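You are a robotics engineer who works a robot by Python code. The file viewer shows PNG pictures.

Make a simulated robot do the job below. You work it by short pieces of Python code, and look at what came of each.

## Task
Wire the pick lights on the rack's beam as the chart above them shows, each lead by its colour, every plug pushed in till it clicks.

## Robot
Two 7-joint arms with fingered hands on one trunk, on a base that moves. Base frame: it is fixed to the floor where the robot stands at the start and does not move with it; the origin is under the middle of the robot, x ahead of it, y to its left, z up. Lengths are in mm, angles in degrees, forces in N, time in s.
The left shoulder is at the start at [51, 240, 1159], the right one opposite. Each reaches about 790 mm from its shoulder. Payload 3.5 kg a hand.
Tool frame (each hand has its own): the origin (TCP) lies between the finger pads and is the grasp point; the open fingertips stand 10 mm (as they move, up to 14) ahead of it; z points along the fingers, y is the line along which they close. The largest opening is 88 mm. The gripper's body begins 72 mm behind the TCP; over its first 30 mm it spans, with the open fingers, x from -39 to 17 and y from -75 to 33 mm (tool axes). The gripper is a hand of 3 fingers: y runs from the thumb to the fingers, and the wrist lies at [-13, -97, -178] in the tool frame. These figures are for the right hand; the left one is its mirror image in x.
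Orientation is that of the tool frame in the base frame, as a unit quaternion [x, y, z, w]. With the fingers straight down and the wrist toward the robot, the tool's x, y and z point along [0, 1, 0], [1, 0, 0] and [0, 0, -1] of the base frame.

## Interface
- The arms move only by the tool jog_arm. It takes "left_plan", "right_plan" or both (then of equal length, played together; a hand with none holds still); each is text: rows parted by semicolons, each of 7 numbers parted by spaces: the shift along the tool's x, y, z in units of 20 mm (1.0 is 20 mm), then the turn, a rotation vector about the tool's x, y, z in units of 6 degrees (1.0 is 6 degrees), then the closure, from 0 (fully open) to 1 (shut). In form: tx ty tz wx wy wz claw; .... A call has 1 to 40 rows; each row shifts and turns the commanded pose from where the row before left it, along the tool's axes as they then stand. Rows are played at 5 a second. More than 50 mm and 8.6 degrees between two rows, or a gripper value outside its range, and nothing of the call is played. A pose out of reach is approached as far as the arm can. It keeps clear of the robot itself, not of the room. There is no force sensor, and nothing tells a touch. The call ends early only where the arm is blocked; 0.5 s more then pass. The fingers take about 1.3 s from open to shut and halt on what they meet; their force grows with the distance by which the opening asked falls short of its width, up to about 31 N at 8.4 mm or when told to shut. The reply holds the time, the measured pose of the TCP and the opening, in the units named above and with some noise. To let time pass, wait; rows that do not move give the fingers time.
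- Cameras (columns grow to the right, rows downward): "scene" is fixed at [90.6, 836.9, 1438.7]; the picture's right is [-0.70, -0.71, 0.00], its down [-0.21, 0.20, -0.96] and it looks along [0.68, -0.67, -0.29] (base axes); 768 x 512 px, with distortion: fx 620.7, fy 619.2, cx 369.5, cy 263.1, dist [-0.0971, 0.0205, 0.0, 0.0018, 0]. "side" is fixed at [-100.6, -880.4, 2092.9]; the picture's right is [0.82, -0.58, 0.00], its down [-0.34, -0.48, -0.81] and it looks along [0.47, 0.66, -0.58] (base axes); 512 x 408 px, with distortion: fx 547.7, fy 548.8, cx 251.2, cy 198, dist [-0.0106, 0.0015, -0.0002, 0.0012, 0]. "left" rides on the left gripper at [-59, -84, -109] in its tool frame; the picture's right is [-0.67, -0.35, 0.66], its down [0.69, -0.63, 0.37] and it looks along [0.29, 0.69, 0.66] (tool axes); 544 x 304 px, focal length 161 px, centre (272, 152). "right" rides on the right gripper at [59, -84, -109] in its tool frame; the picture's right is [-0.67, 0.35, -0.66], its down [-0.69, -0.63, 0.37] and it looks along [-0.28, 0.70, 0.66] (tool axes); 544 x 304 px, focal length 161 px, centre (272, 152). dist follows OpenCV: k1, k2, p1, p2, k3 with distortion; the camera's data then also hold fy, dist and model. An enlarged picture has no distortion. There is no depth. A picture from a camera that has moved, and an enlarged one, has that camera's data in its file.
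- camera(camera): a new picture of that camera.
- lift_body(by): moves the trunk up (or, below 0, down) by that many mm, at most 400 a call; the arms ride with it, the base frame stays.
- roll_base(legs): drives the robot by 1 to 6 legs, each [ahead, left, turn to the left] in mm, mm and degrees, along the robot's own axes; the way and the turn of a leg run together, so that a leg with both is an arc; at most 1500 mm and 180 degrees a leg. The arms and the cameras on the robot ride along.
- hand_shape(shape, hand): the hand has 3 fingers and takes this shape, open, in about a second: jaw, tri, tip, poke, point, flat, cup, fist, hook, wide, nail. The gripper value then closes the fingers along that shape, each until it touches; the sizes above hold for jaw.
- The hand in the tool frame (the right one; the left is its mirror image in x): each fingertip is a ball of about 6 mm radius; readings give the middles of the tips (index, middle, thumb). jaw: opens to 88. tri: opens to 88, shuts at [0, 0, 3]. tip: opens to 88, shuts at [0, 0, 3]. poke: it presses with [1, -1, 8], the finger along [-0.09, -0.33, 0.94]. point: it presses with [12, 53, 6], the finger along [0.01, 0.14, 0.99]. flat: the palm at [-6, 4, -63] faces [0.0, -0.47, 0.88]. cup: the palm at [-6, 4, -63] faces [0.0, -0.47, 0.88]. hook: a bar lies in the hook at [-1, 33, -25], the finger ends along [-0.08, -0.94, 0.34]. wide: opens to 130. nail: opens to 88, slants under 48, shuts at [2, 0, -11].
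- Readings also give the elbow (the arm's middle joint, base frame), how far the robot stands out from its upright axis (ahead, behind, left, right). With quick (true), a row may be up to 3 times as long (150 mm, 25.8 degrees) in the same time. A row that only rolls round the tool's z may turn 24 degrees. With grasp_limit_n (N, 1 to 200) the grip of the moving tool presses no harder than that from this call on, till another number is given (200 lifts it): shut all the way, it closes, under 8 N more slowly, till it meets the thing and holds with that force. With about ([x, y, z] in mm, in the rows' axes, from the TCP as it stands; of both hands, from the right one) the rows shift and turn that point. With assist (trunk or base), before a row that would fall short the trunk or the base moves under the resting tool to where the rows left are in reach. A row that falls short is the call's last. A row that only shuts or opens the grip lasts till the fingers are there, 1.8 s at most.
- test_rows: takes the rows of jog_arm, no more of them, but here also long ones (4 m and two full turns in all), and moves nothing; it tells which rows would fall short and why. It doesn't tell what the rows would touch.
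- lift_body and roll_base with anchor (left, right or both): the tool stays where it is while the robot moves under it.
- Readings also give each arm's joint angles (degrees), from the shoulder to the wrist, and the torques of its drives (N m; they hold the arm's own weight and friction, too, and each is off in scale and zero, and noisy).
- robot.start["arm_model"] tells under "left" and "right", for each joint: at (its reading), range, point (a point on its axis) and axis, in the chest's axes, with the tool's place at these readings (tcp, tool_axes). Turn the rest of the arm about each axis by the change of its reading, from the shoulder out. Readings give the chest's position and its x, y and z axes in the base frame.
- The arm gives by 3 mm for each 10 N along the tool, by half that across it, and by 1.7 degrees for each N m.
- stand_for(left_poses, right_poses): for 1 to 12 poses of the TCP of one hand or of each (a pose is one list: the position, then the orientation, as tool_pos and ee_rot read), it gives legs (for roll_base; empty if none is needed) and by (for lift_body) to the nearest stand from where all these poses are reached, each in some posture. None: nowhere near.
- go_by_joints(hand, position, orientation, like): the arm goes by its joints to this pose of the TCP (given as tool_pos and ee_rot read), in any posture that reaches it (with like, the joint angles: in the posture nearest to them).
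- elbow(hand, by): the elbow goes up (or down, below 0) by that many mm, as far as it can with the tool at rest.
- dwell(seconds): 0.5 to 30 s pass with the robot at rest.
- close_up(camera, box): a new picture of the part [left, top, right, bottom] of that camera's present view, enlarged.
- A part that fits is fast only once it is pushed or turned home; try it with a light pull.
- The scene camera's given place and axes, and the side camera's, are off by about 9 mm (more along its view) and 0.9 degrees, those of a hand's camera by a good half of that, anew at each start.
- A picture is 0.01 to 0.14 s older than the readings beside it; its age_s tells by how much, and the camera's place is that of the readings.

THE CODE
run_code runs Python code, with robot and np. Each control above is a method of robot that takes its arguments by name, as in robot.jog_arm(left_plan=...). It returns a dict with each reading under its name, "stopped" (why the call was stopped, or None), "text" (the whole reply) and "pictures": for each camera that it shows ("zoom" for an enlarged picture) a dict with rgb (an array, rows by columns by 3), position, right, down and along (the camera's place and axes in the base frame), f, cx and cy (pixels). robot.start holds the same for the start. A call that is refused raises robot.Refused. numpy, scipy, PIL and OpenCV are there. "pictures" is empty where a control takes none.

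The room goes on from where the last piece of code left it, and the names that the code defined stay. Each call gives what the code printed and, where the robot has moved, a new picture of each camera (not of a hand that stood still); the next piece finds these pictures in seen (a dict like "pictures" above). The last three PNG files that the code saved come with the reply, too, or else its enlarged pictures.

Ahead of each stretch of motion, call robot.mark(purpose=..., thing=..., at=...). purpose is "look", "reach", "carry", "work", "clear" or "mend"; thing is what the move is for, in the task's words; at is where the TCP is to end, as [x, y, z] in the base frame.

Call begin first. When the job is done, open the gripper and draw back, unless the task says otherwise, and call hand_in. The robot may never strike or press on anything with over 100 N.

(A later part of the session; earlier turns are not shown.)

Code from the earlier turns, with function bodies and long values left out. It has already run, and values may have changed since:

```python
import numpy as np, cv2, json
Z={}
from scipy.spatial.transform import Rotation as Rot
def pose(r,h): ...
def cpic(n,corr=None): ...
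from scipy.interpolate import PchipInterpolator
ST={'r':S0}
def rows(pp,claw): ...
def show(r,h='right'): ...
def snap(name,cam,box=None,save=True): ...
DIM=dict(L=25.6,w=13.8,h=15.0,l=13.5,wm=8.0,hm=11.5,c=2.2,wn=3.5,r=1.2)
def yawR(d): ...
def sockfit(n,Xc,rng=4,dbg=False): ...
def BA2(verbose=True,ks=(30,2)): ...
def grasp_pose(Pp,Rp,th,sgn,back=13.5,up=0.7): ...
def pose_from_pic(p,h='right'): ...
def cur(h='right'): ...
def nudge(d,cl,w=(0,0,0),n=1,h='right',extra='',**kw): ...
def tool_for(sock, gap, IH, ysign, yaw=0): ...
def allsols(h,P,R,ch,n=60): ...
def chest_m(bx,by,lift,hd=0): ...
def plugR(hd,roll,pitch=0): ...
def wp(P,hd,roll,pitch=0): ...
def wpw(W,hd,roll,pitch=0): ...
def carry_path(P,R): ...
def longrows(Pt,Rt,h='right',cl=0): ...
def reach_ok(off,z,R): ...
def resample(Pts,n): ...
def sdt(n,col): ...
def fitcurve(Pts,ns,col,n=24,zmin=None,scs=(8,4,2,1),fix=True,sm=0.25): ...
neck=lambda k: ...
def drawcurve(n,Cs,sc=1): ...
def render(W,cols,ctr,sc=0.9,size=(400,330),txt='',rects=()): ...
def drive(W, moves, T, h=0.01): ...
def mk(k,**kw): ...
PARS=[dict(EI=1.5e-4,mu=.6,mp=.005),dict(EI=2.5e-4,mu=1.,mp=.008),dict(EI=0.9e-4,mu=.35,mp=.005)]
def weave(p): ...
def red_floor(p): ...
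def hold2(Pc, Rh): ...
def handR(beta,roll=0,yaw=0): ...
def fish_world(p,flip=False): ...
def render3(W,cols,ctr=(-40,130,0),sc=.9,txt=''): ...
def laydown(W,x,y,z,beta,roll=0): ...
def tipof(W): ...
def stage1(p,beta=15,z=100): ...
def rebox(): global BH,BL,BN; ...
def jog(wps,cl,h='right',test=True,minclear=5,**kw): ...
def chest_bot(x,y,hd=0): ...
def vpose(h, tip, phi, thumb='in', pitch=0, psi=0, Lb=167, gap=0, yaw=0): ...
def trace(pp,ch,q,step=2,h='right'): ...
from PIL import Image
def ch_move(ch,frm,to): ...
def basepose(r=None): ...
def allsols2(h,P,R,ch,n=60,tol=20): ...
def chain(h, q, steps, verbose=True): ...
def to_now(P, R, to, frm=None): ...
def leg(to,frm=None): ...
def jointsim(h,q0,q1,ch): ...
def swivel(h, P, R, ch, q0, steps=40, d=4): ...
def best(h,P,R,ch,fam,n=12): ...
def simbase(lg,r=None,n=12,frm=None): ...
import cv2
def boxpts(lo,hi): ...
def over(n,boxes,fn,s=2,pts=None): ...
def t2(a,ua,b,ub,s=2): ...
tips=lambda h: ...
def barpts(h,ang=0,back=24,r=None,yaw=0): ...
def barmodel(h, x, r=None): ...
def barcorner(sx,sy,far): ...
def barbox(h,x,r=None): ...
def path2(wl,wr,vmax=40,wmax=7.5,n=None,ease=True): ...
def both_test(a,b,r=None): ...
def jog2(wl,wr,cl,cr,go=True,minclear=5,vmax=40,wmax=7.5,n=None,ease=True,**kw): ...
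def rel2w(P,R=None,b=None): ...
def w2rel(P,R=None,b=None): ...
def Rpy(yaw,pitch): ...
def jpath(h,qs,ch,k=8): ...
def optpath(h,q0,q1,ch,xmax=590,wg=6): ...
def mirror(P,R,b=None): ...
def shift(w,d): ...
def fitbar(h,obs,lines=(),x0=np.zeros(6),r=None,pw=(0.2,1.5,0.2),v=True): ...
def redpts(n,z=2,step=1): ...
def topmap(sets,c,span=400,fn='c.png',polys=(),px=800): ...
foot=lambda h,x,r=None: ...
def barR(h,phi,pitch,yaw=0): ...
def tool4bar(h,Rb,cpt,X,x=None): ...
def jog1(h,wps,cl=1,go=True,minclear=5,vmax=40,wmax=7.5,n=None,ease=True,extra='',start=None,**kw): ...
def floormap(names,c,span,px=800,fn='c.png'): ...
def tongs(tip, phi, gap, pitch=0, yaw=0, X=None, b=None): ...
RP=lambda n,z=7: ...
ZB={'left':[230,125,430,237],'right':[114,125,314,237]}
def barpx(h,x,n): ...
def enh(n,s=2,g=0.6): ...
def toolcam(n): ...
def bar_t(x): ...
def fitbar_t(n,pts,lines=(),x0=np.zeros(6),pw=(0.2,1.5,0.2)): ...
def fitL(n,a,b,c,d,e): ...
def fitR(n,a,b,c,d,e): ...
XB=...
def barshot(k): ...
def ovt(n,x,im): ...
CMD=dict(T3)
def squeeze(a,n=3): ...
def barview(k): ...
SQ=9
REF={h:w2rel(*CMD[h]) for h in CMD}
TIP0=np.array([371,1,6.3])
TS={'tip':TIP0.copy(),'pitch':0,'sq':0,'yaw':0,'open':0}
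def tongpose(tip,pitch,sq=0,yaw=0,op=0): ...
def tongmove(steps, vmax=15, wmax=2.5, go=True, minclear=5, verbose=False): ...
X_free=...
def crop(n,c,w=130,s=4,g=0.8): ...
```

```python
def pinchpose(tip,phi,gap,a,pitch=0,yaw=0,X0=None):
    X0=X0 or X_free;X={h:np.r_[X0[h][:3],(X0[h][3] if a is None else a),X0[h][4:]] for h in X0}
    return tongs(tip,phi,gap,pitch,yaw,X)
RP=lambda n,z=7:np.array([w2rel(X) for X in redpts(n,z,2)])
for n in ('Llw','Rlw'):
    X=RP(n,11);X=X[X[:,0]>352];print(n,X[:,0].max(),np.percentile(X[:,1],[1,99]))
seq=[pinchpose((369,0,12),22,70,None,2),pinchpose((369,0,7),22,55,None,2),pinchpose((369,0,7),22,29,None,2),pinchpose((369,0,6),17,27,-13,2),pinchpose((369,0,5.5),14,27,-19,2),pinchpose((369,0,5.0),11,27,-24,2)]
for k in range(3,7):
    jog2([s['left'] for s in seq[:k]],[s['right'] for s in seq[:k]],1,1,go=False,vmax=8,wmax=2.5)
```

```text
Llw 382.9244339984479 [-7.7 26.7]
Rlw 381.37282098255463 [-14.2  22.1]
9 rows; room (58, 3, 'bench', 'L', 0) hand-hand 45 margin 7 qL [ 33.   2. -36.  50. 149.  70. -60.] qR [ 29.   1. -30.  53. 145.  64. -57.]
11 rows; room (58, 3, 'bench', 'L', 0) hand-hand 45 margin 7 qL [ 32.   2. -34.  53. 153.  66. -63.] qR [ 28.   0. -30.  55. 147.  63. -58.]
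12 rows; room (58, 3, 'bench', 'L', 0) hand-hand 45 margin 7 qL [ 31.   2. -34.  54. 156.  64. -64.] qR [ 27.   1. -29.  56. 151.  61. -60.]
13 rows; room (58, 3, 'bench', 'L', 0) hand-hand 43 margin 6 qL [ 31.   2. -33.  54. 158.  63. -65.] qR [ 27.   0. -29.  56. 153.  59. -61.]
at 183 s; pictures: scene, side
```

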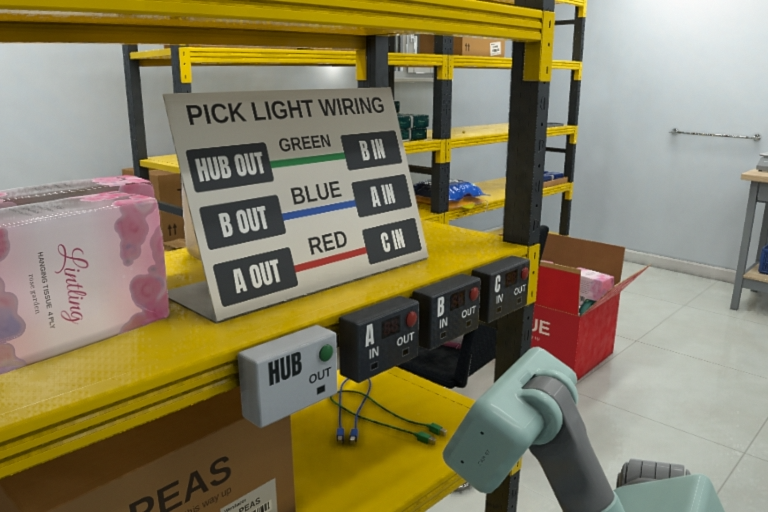

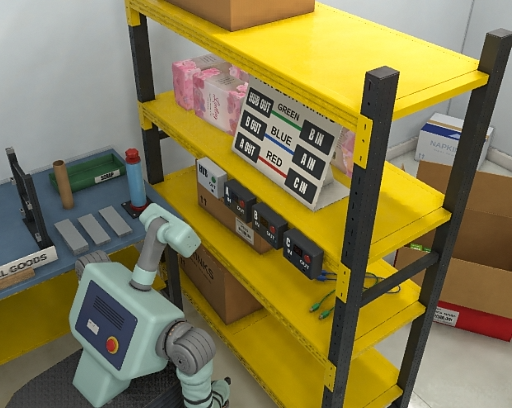

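```python
Y=5.5
seq=[pinchpose((369,Y,12),22,70,None,2),pinchpose((369,Y,7),22,55,None,2),pinchpose((369,Y,7),22,29,None,2),pinchpose((369,Y,6),17,27,-13,2),pinchpose((369,Y,5.5),14,27,-19,2)]
robot.mark(purpose='mend',thing='red lead on the floor',at=seq[-1]['right'][0].round().tolist())
r=jog2([s['left'] for s in seq],[s['right'] for s in seq],1,1,vmax=7,wmax=2.2)
XB={h:np.r_[X_free[h][:3],-19,X_free[h][4:]] for h in X_free}
ZW={'left':[250,135,430,236],'right':[114,135,294,236]}
def barview(k):
    snap('L'+k,'left',ZB['left'],save=False);snap('R'+k,'right',ZB['right'],save=False)
    Image.fromarray(ovt('L'+k,XB['left'],enh('L'+k,g=0.8))).save('a.png');Image.fromarray(ovt('R'+k,XB['right'],enh('R'+k,g=0.7))).save('b.png')
barview('m')
```

```text
13 rows; room (58, 3, 'bench', 'L', 0) hand-hand 46 margin 7 qL [ 31.   3. -33.  55. 157.  64. -65.] qR [ 28.  -0. -29.  55. 150.  61. -59.]
t 185.9 stopped None | left [471.1 351.6 165.7] open 8.9 q [30.9, 2.5, -33.0, 55.1, 155.4, 65.4, -64.9] elbow [264.8, 468.7, 558.7] clear (77, 1, 'bench')
t 185.9 stopped None | right [493.2 229.5 165.1] open 9.5 q [28.3, 1.9, -32.9, 56.6, 151.8, 62.2, -57.3] elbow [341.3, 38.8, 560.3] clear (133, 15, 'low')
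   err left [ 0.  -0.2 -1. ] [0.7 0.2 0. ] [[-4.2, 10.2, 3.3], [10.5, 8.7, 3.2], [-1.3, -12.6, 1.3]]
   err right [ 0.8 -0.8 -0.4] [-0.3  0.  -0.2] [[5.2, 10.4, 3.6], [-8.9, 11.3, 3.3], [0.5, -11.9, 3.1]]
at 186 s; pictures: scene, right, left, side, a.png, b.png
```

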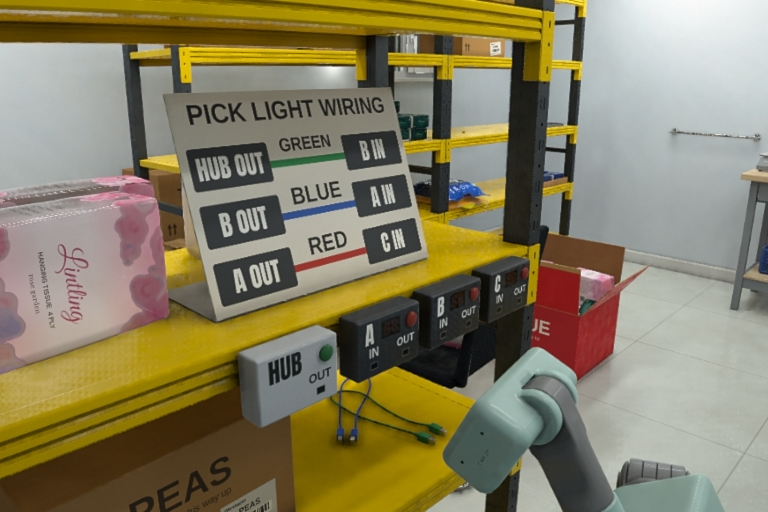

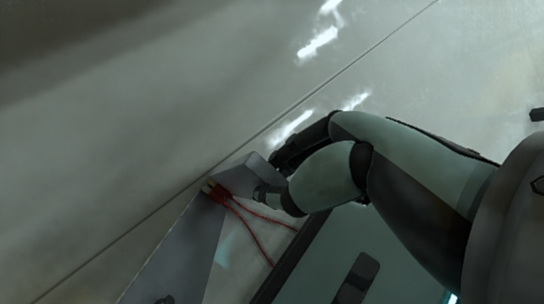

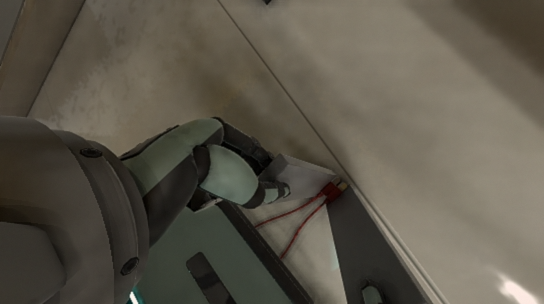

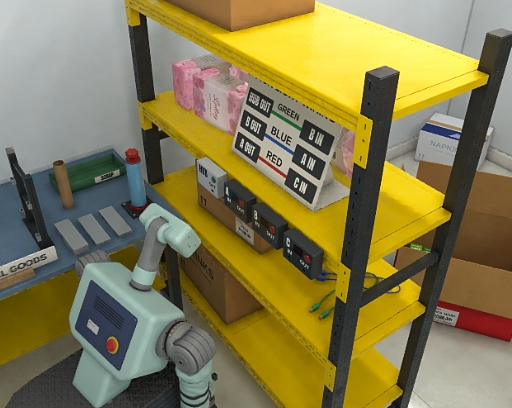

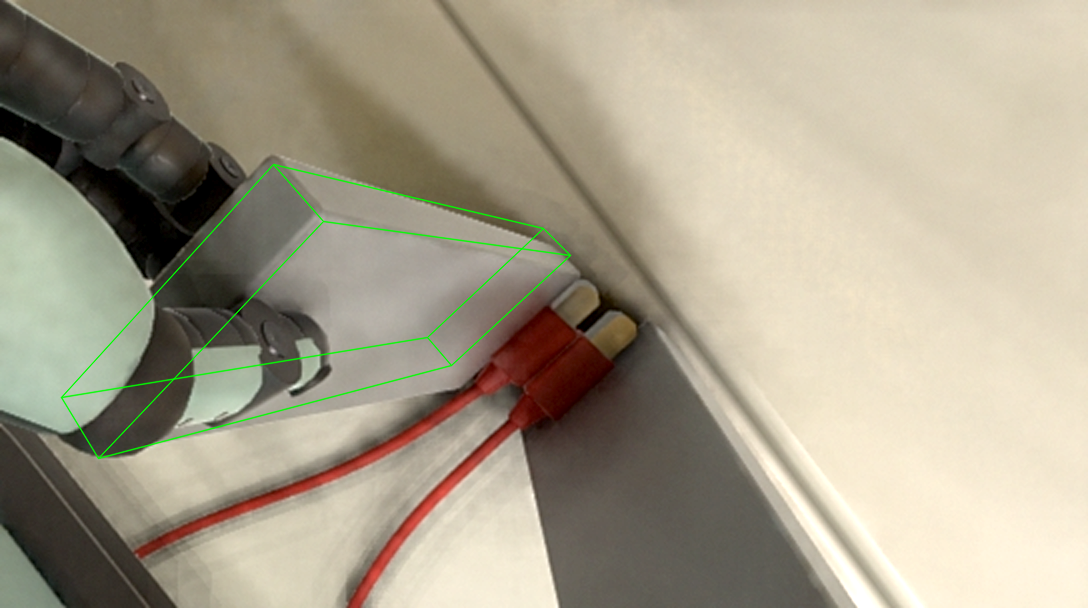

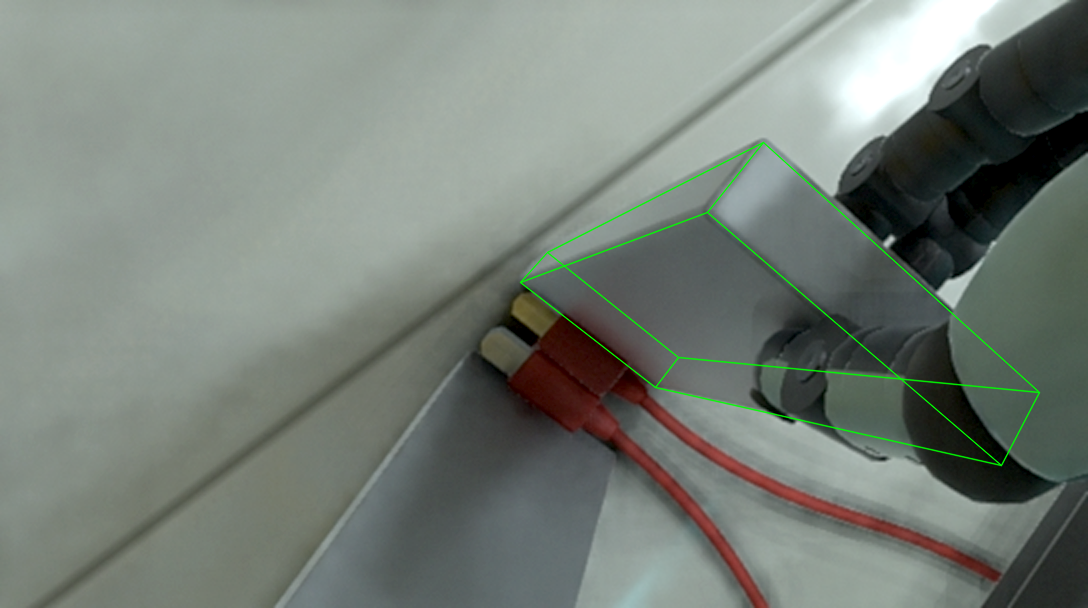

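```python
CMD=seq[-1]
def jog2c(T,vmax=7,wmax=2.2,go=True):
    global CMD
    a,b=path2([CMD['left']]+[t['left'] for t in T],[CMD['right']]+[t['right'] for t in T],vmax,wmax)
    w,hh=both_test(a,b);L,R_=rows(a,1),rows(b,1);t=robot.test_rows(left_plan=L,right_plan=R_)['text'];ok='fall short' not in t
    if not ok:print(t[:700])
    if go and ok and hh>0:
        r=robot.jog_arm(left_plan=L,right_plan=R_);show(r,'left');show(r,'right');CMD=T[-1]
        for h in ('left','right'):
            P,R=pose(r,h);print('   err',h,w2rel(P)-w2rel(CMD[h][0]),np.degrees(Rot.from_matrix(CMD[h][1].T@R).as_rotvec()),r[h+'_fingertips'],r[h+'_joint torques'])
        return r
print(r['left_joint torques'],r['right_joint torques'])
r=jog2c([pinchpose((369,Y,5.2),10.5,27,-25,3)])
XB={h:np.r_[X_free[h][:3],-25,X_free[h][4:]] for h in X_free}
barview('n')
```

```text
[3.61, -2.34, 0.06, 3.12, 0.3, -0.27, 0.12] [4.7, -3.23, -1.04, 3.06, 0.38, -0.53, -0.01]
3 rows; room (77, 1, 'bench', 'L', 0) hand-hand 43 margin 6 qL [ 30.   3. -32.  56. 158.  62. -66.] qR [ 28.   1. -33.  56. 153.  58. -57.]
t 187.1 stopped None | left [469.9 341.5 166.9] open 9.2 q [29.5, 2.3, -32.8, 56.4, 156.3, 62.9, -64.8] elbow [256.9, 467.1, 562.6] clear (77, 1, 'bench')
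t 187.1 stopped None | right [488.8 237.1 166.6] open 10.0 q [27.2, 1.6, -32.7, 57.5, 152.4, 60.0, -56.9] elbow [332.0, 32.3, 556.7] clear (139, 15, 'low')
   err left [-0.3 -0.4 -1.7] [-1.  -0.1 -0. ] [[-5.9, 10.3, 3.2], [9.3, 11.2, 3.4], [-1.1, -13.1, 3.3]] [3.39, -2.75, -0.08, 3.52, 0.58, -0.39, 0.07]
   err right [ 0.7 -2.1 -0.8] [-0.7 -0.   0.5] [[5.2, 10.4, 3.6], [-9.4, 11.9, 2.3], [0.8, -13.4, 2.8]] [4.38, -4.01, -1.61, 3.47, 0.49, -0.61, -0.02]
at 187 s; pictures: scene, right, left, side, a.png, b.png
```

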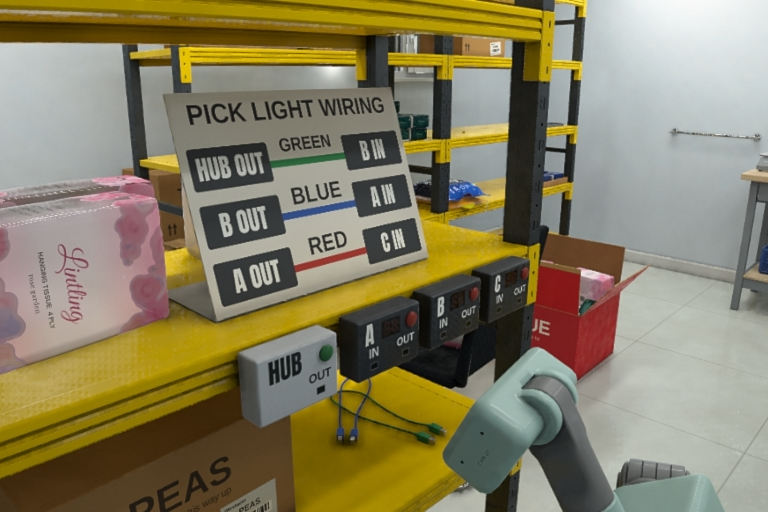

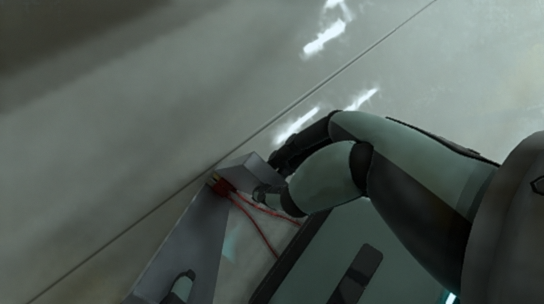

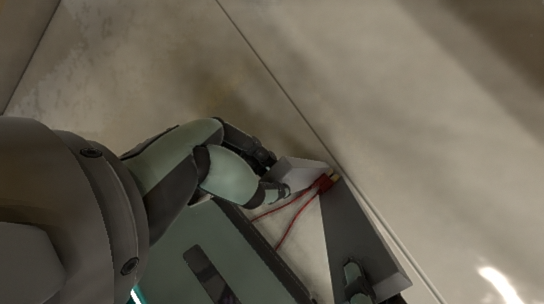

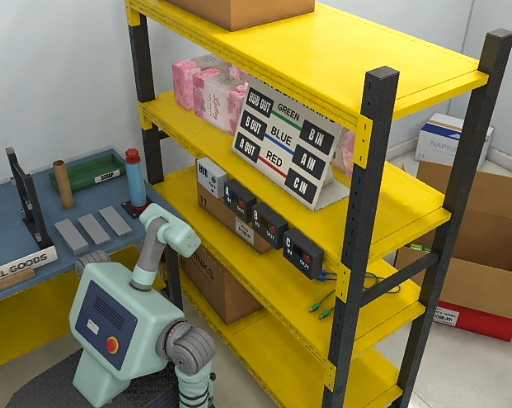

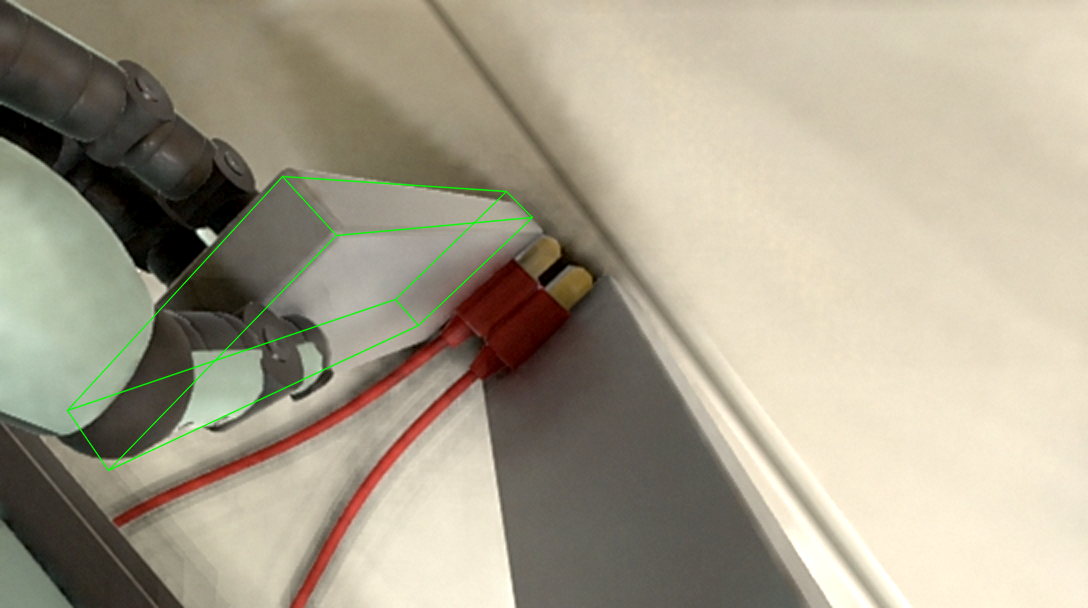

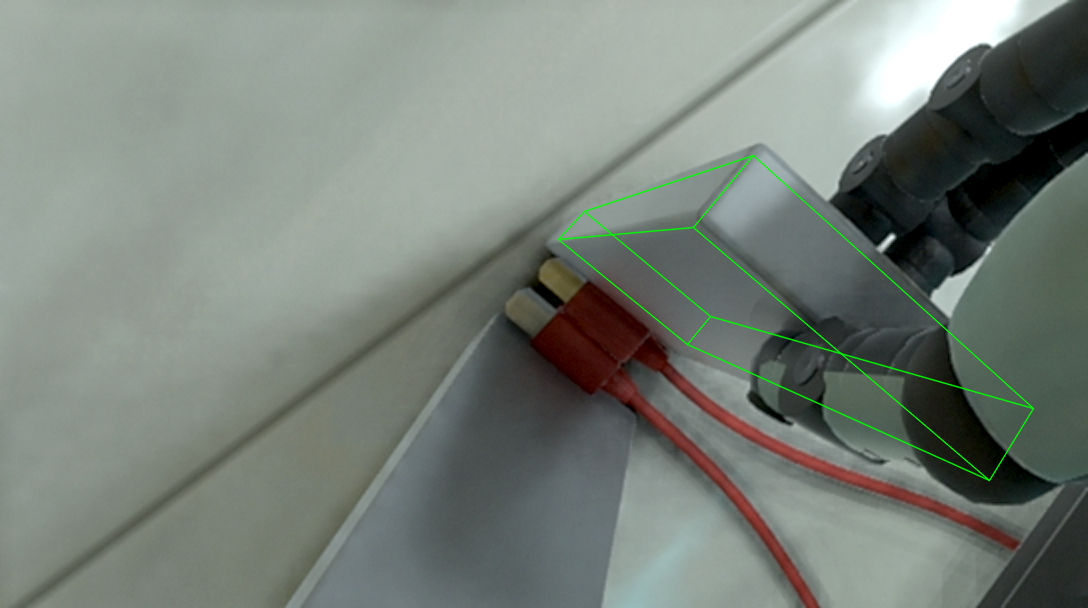

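```python
REF={h:w2rel(*CMD[h]) for h in CMD};TIP0=np.array([369,Y,5.2]);TS={'tip':TIP0.copy(),'pitch':0,'sq':0,'yaw':0,'open':0}
robot.mark(purpose='mend',thing='red lead on the floor',at=tongpose((374,Y,26),6)['right'][0].round().tolist())
r=tongmove([(369,Y,14,1),(374,Y,26,6)],vmax=6)
barview('o')
```

```text
6 rows; room (76, 1, 'bench', 'L', 2) hand-hand 43 margin 6 qL [ 22.   4. -35.  67. 150.  62. -61.] qR [ 21.   3. -34.  66. 145.  58. -52.]
t 189.2 stopped None | left [459.7 339.4 185.4] open 9.3 q [23.7, 5.3, -37.1, 66.7, 150.1, 63.3, -58.8] elbow [224.0, 482.5, 560.6] clear (77, 1, 'bench')
t 189.2 stopped None | right [476.4 235.1 186.4] open 10.0 q [23.3, 6.9, -41.9, 66.9, 147.1, 61.1, -46.2] elbow [317.4, 6.5, 558.7] clear (171, 15, 'low')
   err left [ 1.4 -0.2 -2.3] [0.4 0.3 0. ] [[-5.9, 10.3, 3.2], [8.7, 10.7, 3.9], [-1.2, -13.8, 3.5]]
   err right [ 0.4 -1.5  0.2] [-0.4  0.  -0.4] [[5.2, 10.4, 3.6], [-9.4, 11.9, 2.3], [1.8, -12.0, 2.7]]
at 190 s; pictures: scene, right, left, side, a.png, b.png
```

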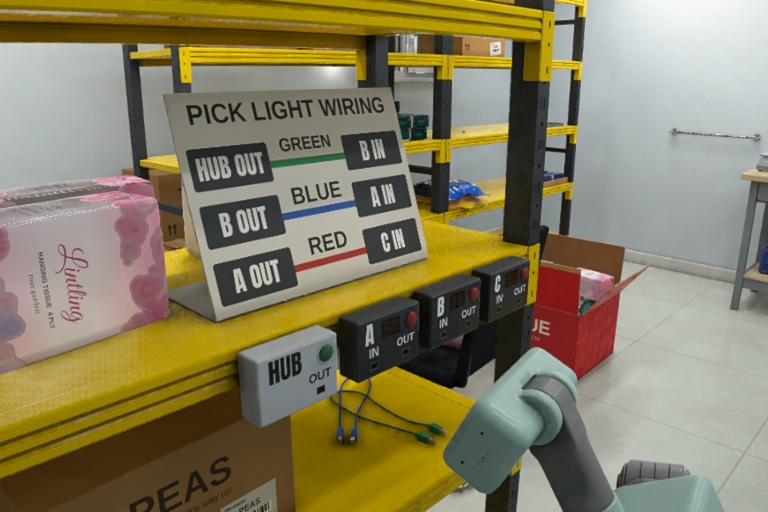

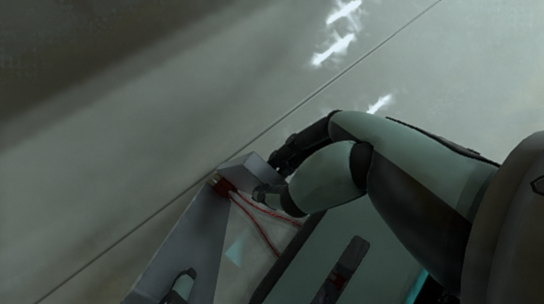

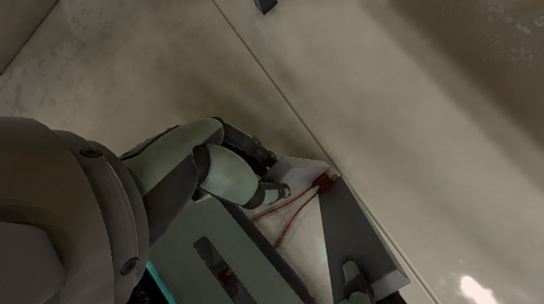

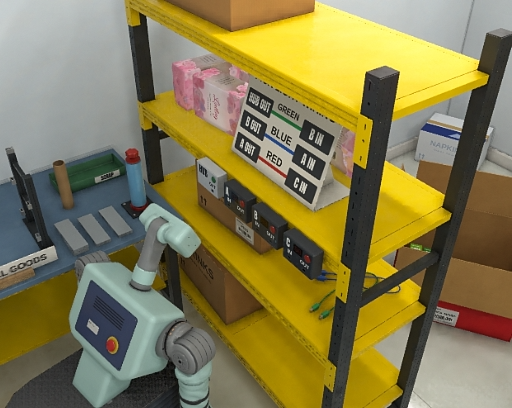

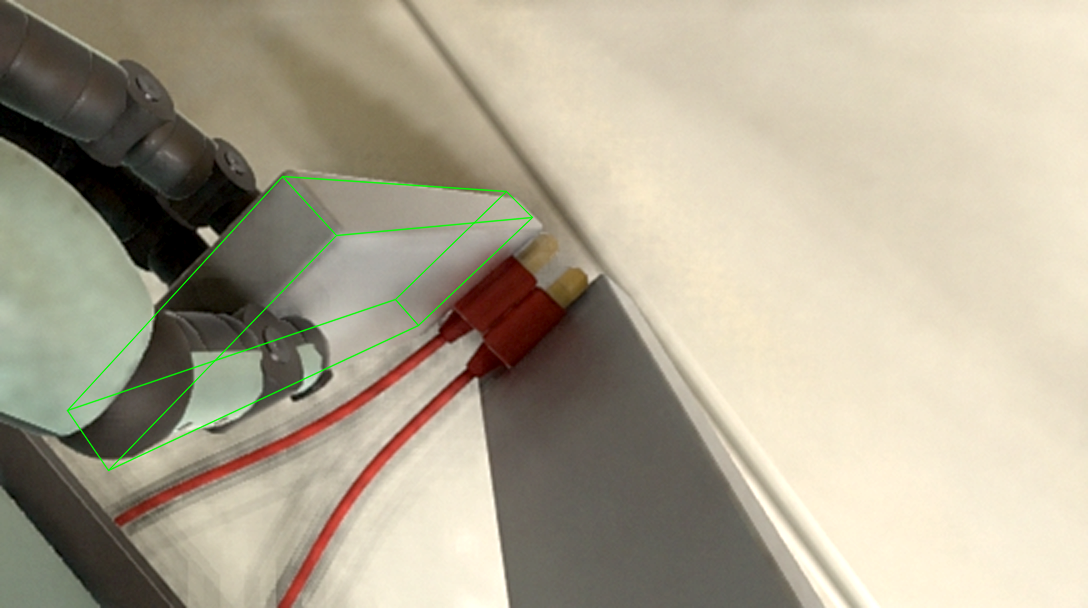

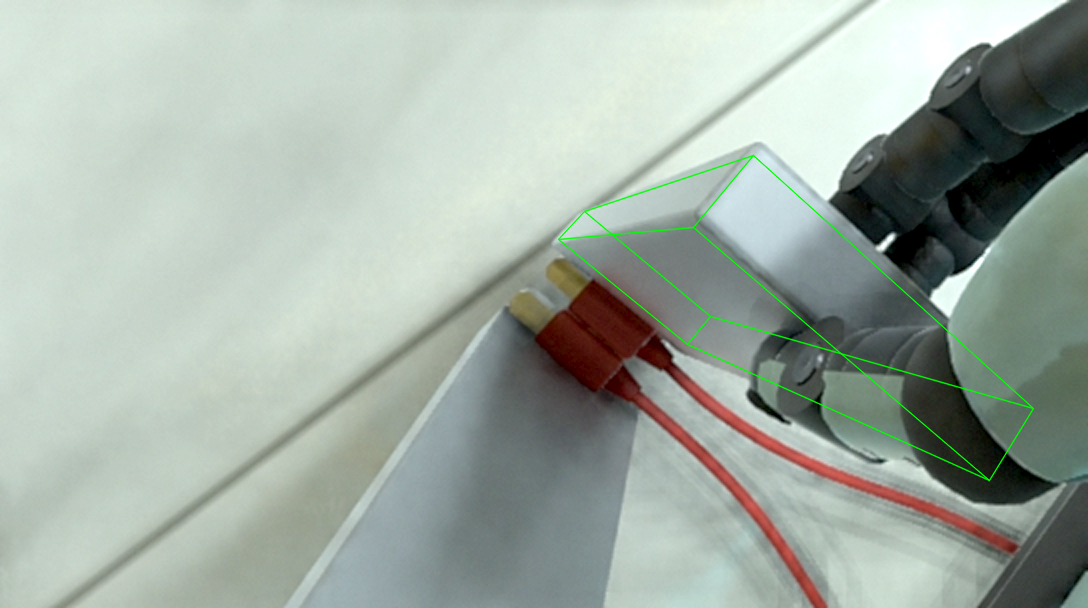

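```python
robot.mark(purpose='mend',thing='red lead, from the floor back to the shelf',at=(pose(ST['r'],'right')[0]+yawR(11.5)@[-150,0,0]).round().tolist())
r=robot.roll_base(legs=[[-150,0,0]]);show(r,'left');show(r,'right');print(basepose(),r['left_fingertips'],r['right_fingertips'])
barview('p')
tongmove([(450,Y,60,20),(540,Y,140,42),(610,Y,250,62),(660,Y,380,78),(670,Y,460,82)],vmax=22,wmax=3,go=False)
```

```text
t 192.1 stopped None | left [312.8 306.4 184.7] open 9.4 q [25.0, 6.9, -40.1, 66.5, 151.8, 63.6, -56.4] elbow [85.1, 456.7, 557.4] clear (99, 1, 'sign')
t 192.1 stopped None | right [330.7 204.8 184.6] open 11.2 q [25.0, 8.3, -45.0, 66.5, 148.7, 61.6, -43.7] elbow [180.9, -33.9, 560.3] clear (314, 15, 'low')
[-19.1 185.   11.5] [[-4.4, 10.5, 3.3], [8.7, 10.7, 3.9], [-0.8, -12.5, 2.9]] [[5.2, 10.4, 3.6], [-8.1, 12.7, 2.8], [0.1, -13.2, 2.6]]
31 rows; room (86, 3, 'bench', 'L', 29) hand-hand 43 margin 11 qL [ 17.  12. -40.  96.  70.  56.  -6.] qR [ 23.  15. -46.  91.  66.  66.   0.]
at 194 s; pictures: scene, right, left, side, a.png, b.png
```

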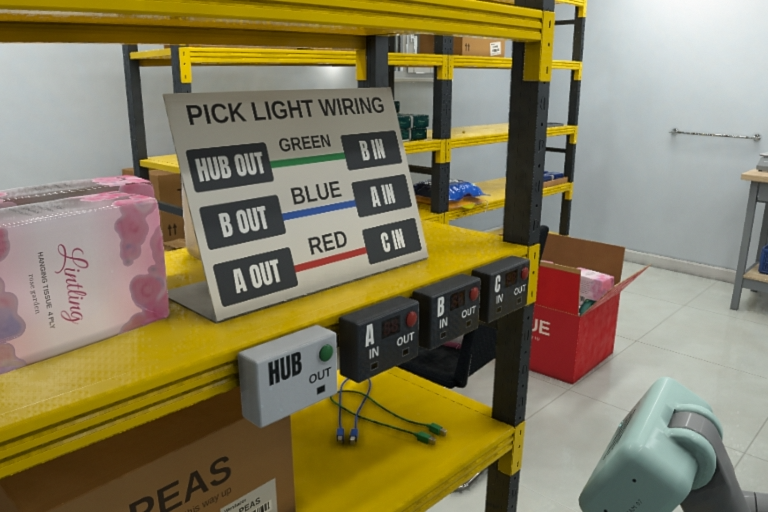

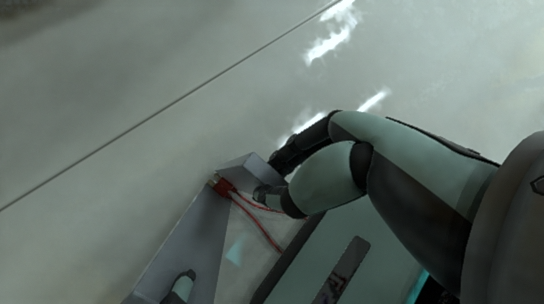

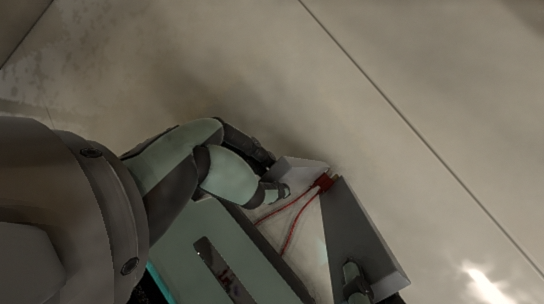

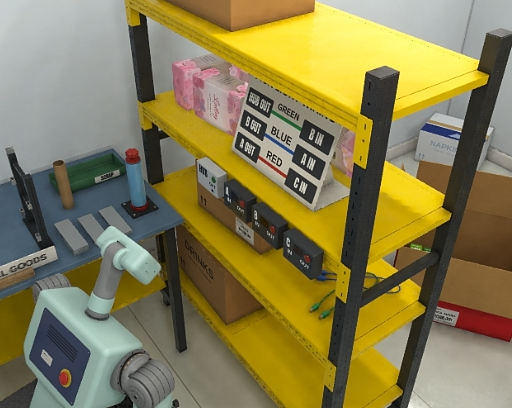

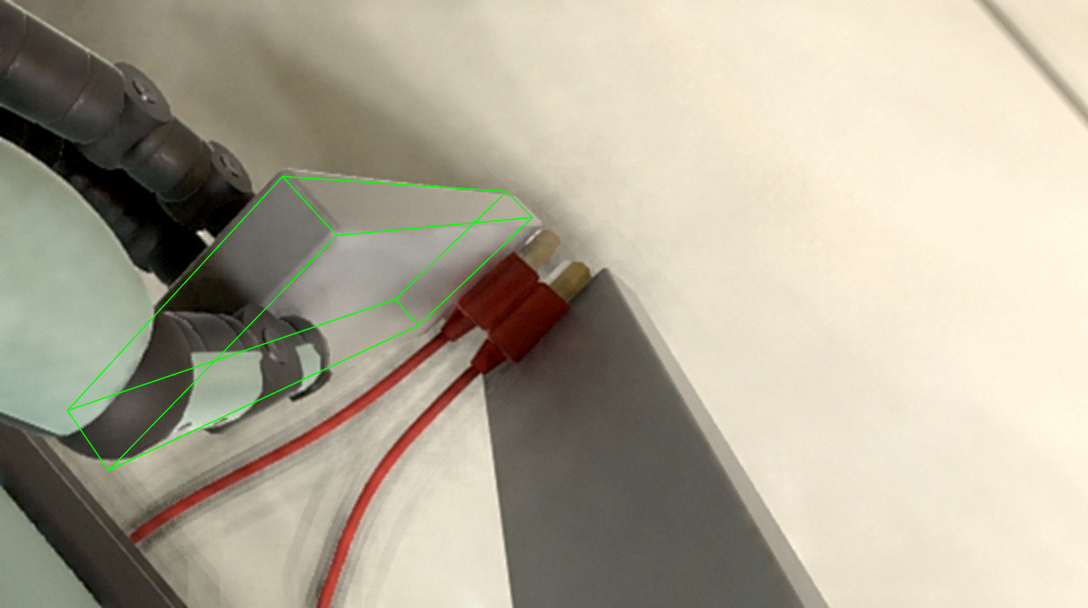

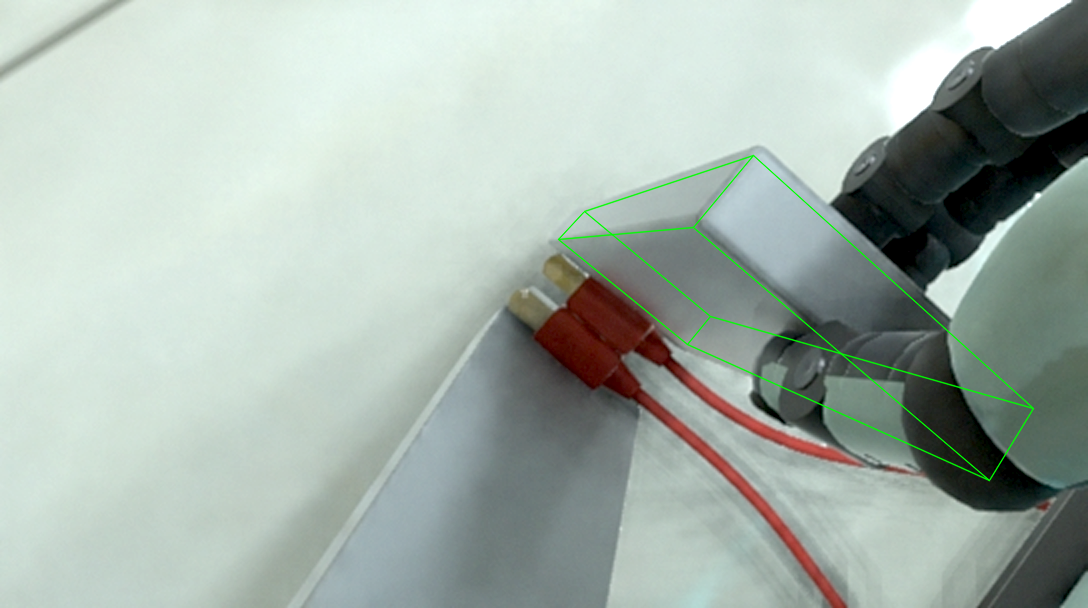

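```python
robot.mark(purpose='mend',thing='red lead, from the floor back to the shelf',at=tongpose((610,Y,250),62)['right'][0].round().tolist())
r=tongmove([(450,Y,60,20),(540,Y,140,42),(610,Y,250,62)],vmax=20,wmax=3)
barview('q')
```

```text
21 rows; room (98, 1, 'sign', 'L', 0) hand-hand 43 margin 11 qL [ 19.   9. -42.  73.  78.  53.   1.] qR [ 24.  10. -49.  66.  75.  62.  11.]
t 200.1 stopped None | left [424.2 329.9 318.2] open 9.5 q [22.9, 11.8, -48.5, 73.4, 83.5, 59.9, -1.2] elbow [65.0, 480.5, 563.3] clear (88, 3, 'bench')
t 200.1 stopped None | right [442.5 229.9 316.6] open 10.9 q [25.4, 11.3, -52.2, 68.2, 78.5, 65.2, 8.2] elbow [185.7, -45.3, 558.8] clear (253, 19, 'low')
   err left [ 2.1 -4.3 -1.8] [0.1 0.3 0.2] [[-4.4, 10.5, 3.3], [9.3, 9.4, 2.5], [-0.8, -12.9, 2.6]]
   err right [-0.  -1.8  0.1] [-0.4  0.5 -0.6] [[4.0, 11.1, 2.5], [-8.5, 11.4, 2.9], [-0.4, -12.5, 2.4]]
at 200 s; pictures: scene, right, left, side, a.png, b.png
```

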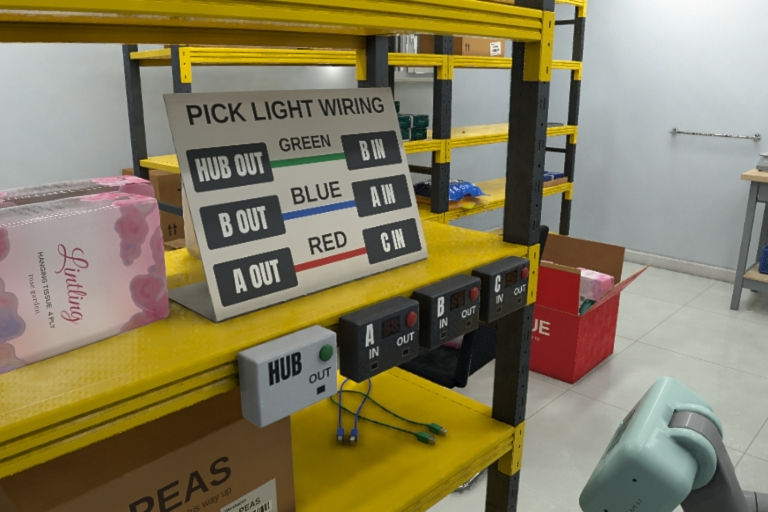

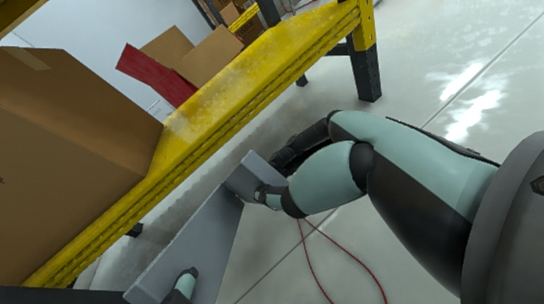

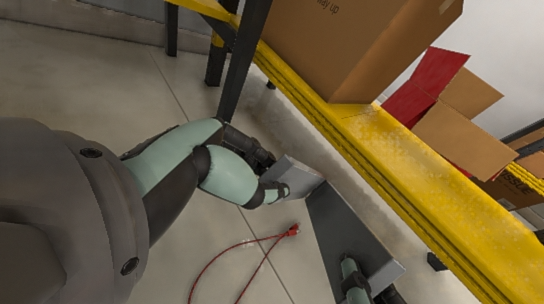

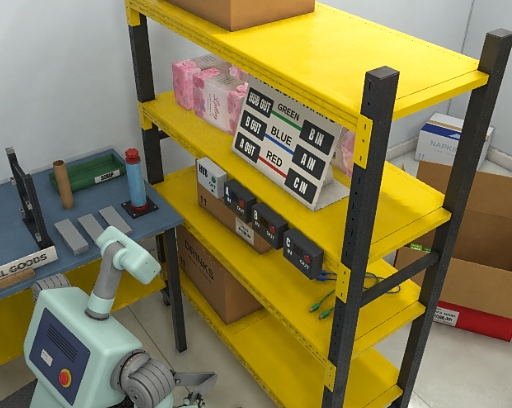

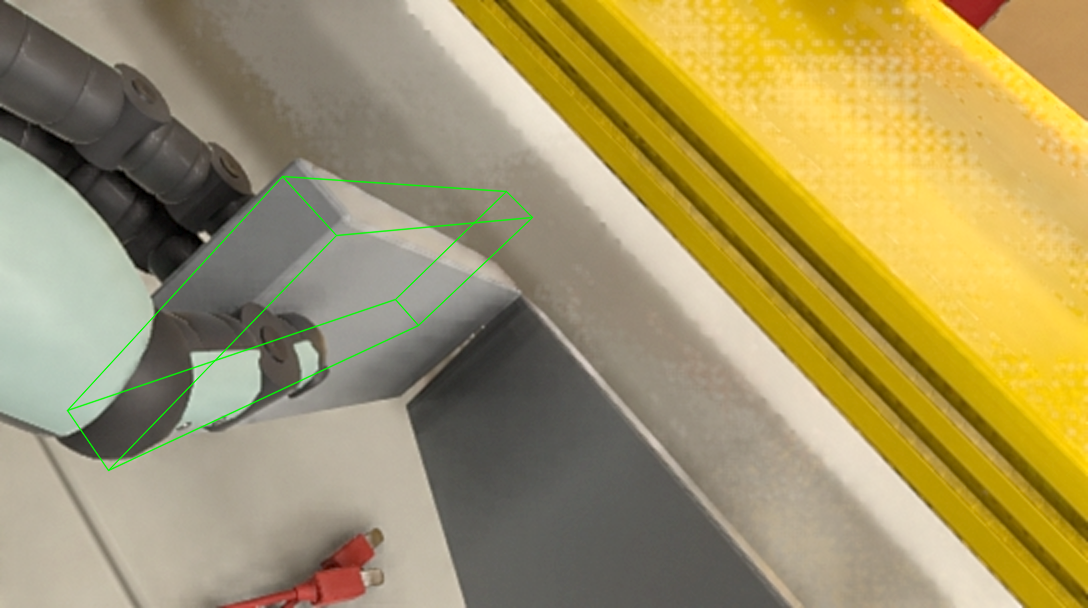

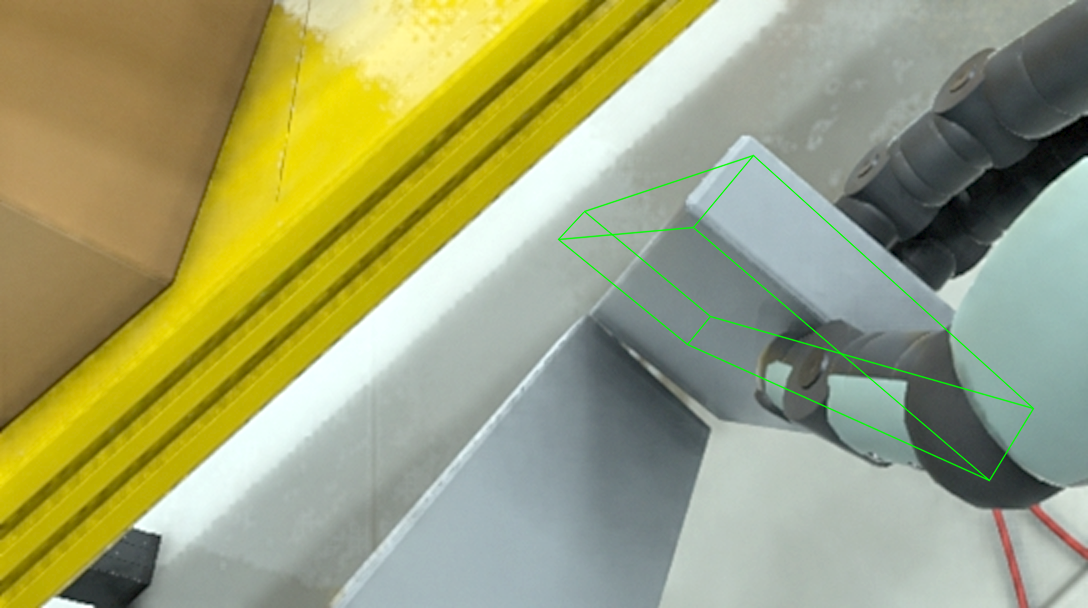

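```python
snap('Lr0','left',save=False);snap('Rr0','right',save=False);snap('Lr','left',[160,190,364,304],save=False);snap('Rr','right',[240,190,444,304],save=False)
X_dr={'left':fitL('Lq',(299,157),(349,219),(521,294),(406,396),(250,421)),'right':fitR('Rq',(746,133),(685,206),(590,315),(720,419),(810,432))}
for h in XB:print(h,np.array([w2rel(X) for X in foot(h,X_dr[h])]))
topmap([(RP('Lr',4),(255,0,0)),(RP('Rr',4),(0,160,0))],(400,0),span=400,px=600)
Image.fromarray(enh('Lr',g=0.9)).save('a.png');print(PARS)
```

```text
Lq [  1.2   0.1   3.6 -19.4   5.8  -2.5] res [ 0.3  1.  -0.3 -1.2  1.4 -0.5 -1.6  0.1 -0.5]
Rq [  1.4  -0.3   0.1 -20.6 -11.2   2. ] res [-0.9  1.2  0.9 -1.3 -0.5 -0.1  0.6 -0.2  0.2]
left [[612.7  -0.6 254.2]
 [615.8  11.  253.1]
 [587.2  13.9 206.6]
 [584.2   2.4 207.8]]
right [[579.1  -1.5 207.3]
 [581.7 -13.1 205.9]
 [611.6 -11.6 251.6]
 [609.    0.  252.9]]
[{'EI': 0.00015, 'mu': 0.6, 'mp': 0.005}, {'EI': 0.00025, 'mu': 1.0, 'mp': 0.008}, {'EI': 9e-05, 'mu': 0.35, 'mp': 0.005}]
at 200 s; pictures: c.png, a.png
```

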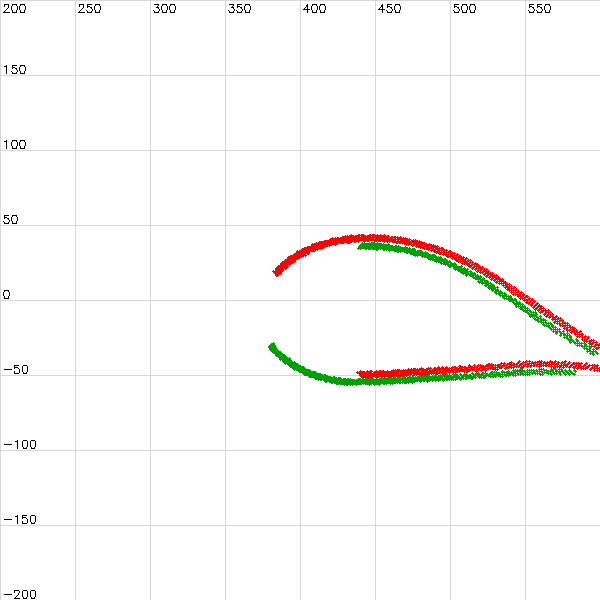

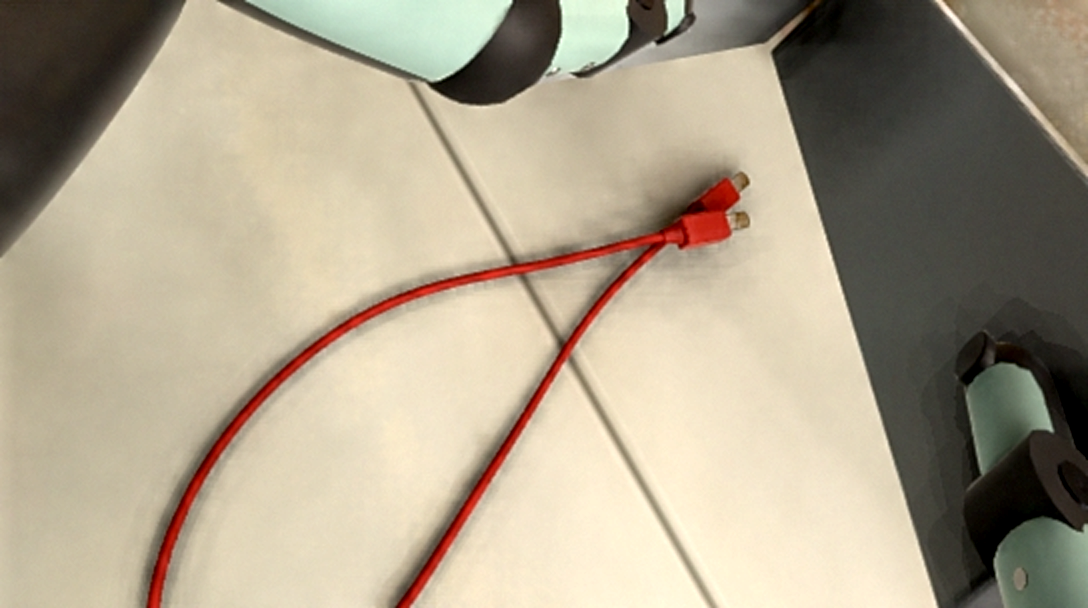

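```python
snap('Ls','left',[240,205,330,255],save=False);snap('Ls2','left',[262,216,316,246],save=False)
Image.fromarray(enh('Ls',g=0.9)).save('a.png');Image.fromarray(enh('Ls2',g=0.9)).save('b.png')
print(w2rel(cpic('Ls')['position']),w2rel(cpic('Rr')['position']))
topmap([(RP('Lr',4),(255,0,0)),(RP('Rr',4),(0,160,0))],(530,0),span=400,px=600)
```

```text
[359.5  42.9 434.2] [363.8 -47.8 414.3]
at 200 s; pictures: a.png, b.png, c.png
```

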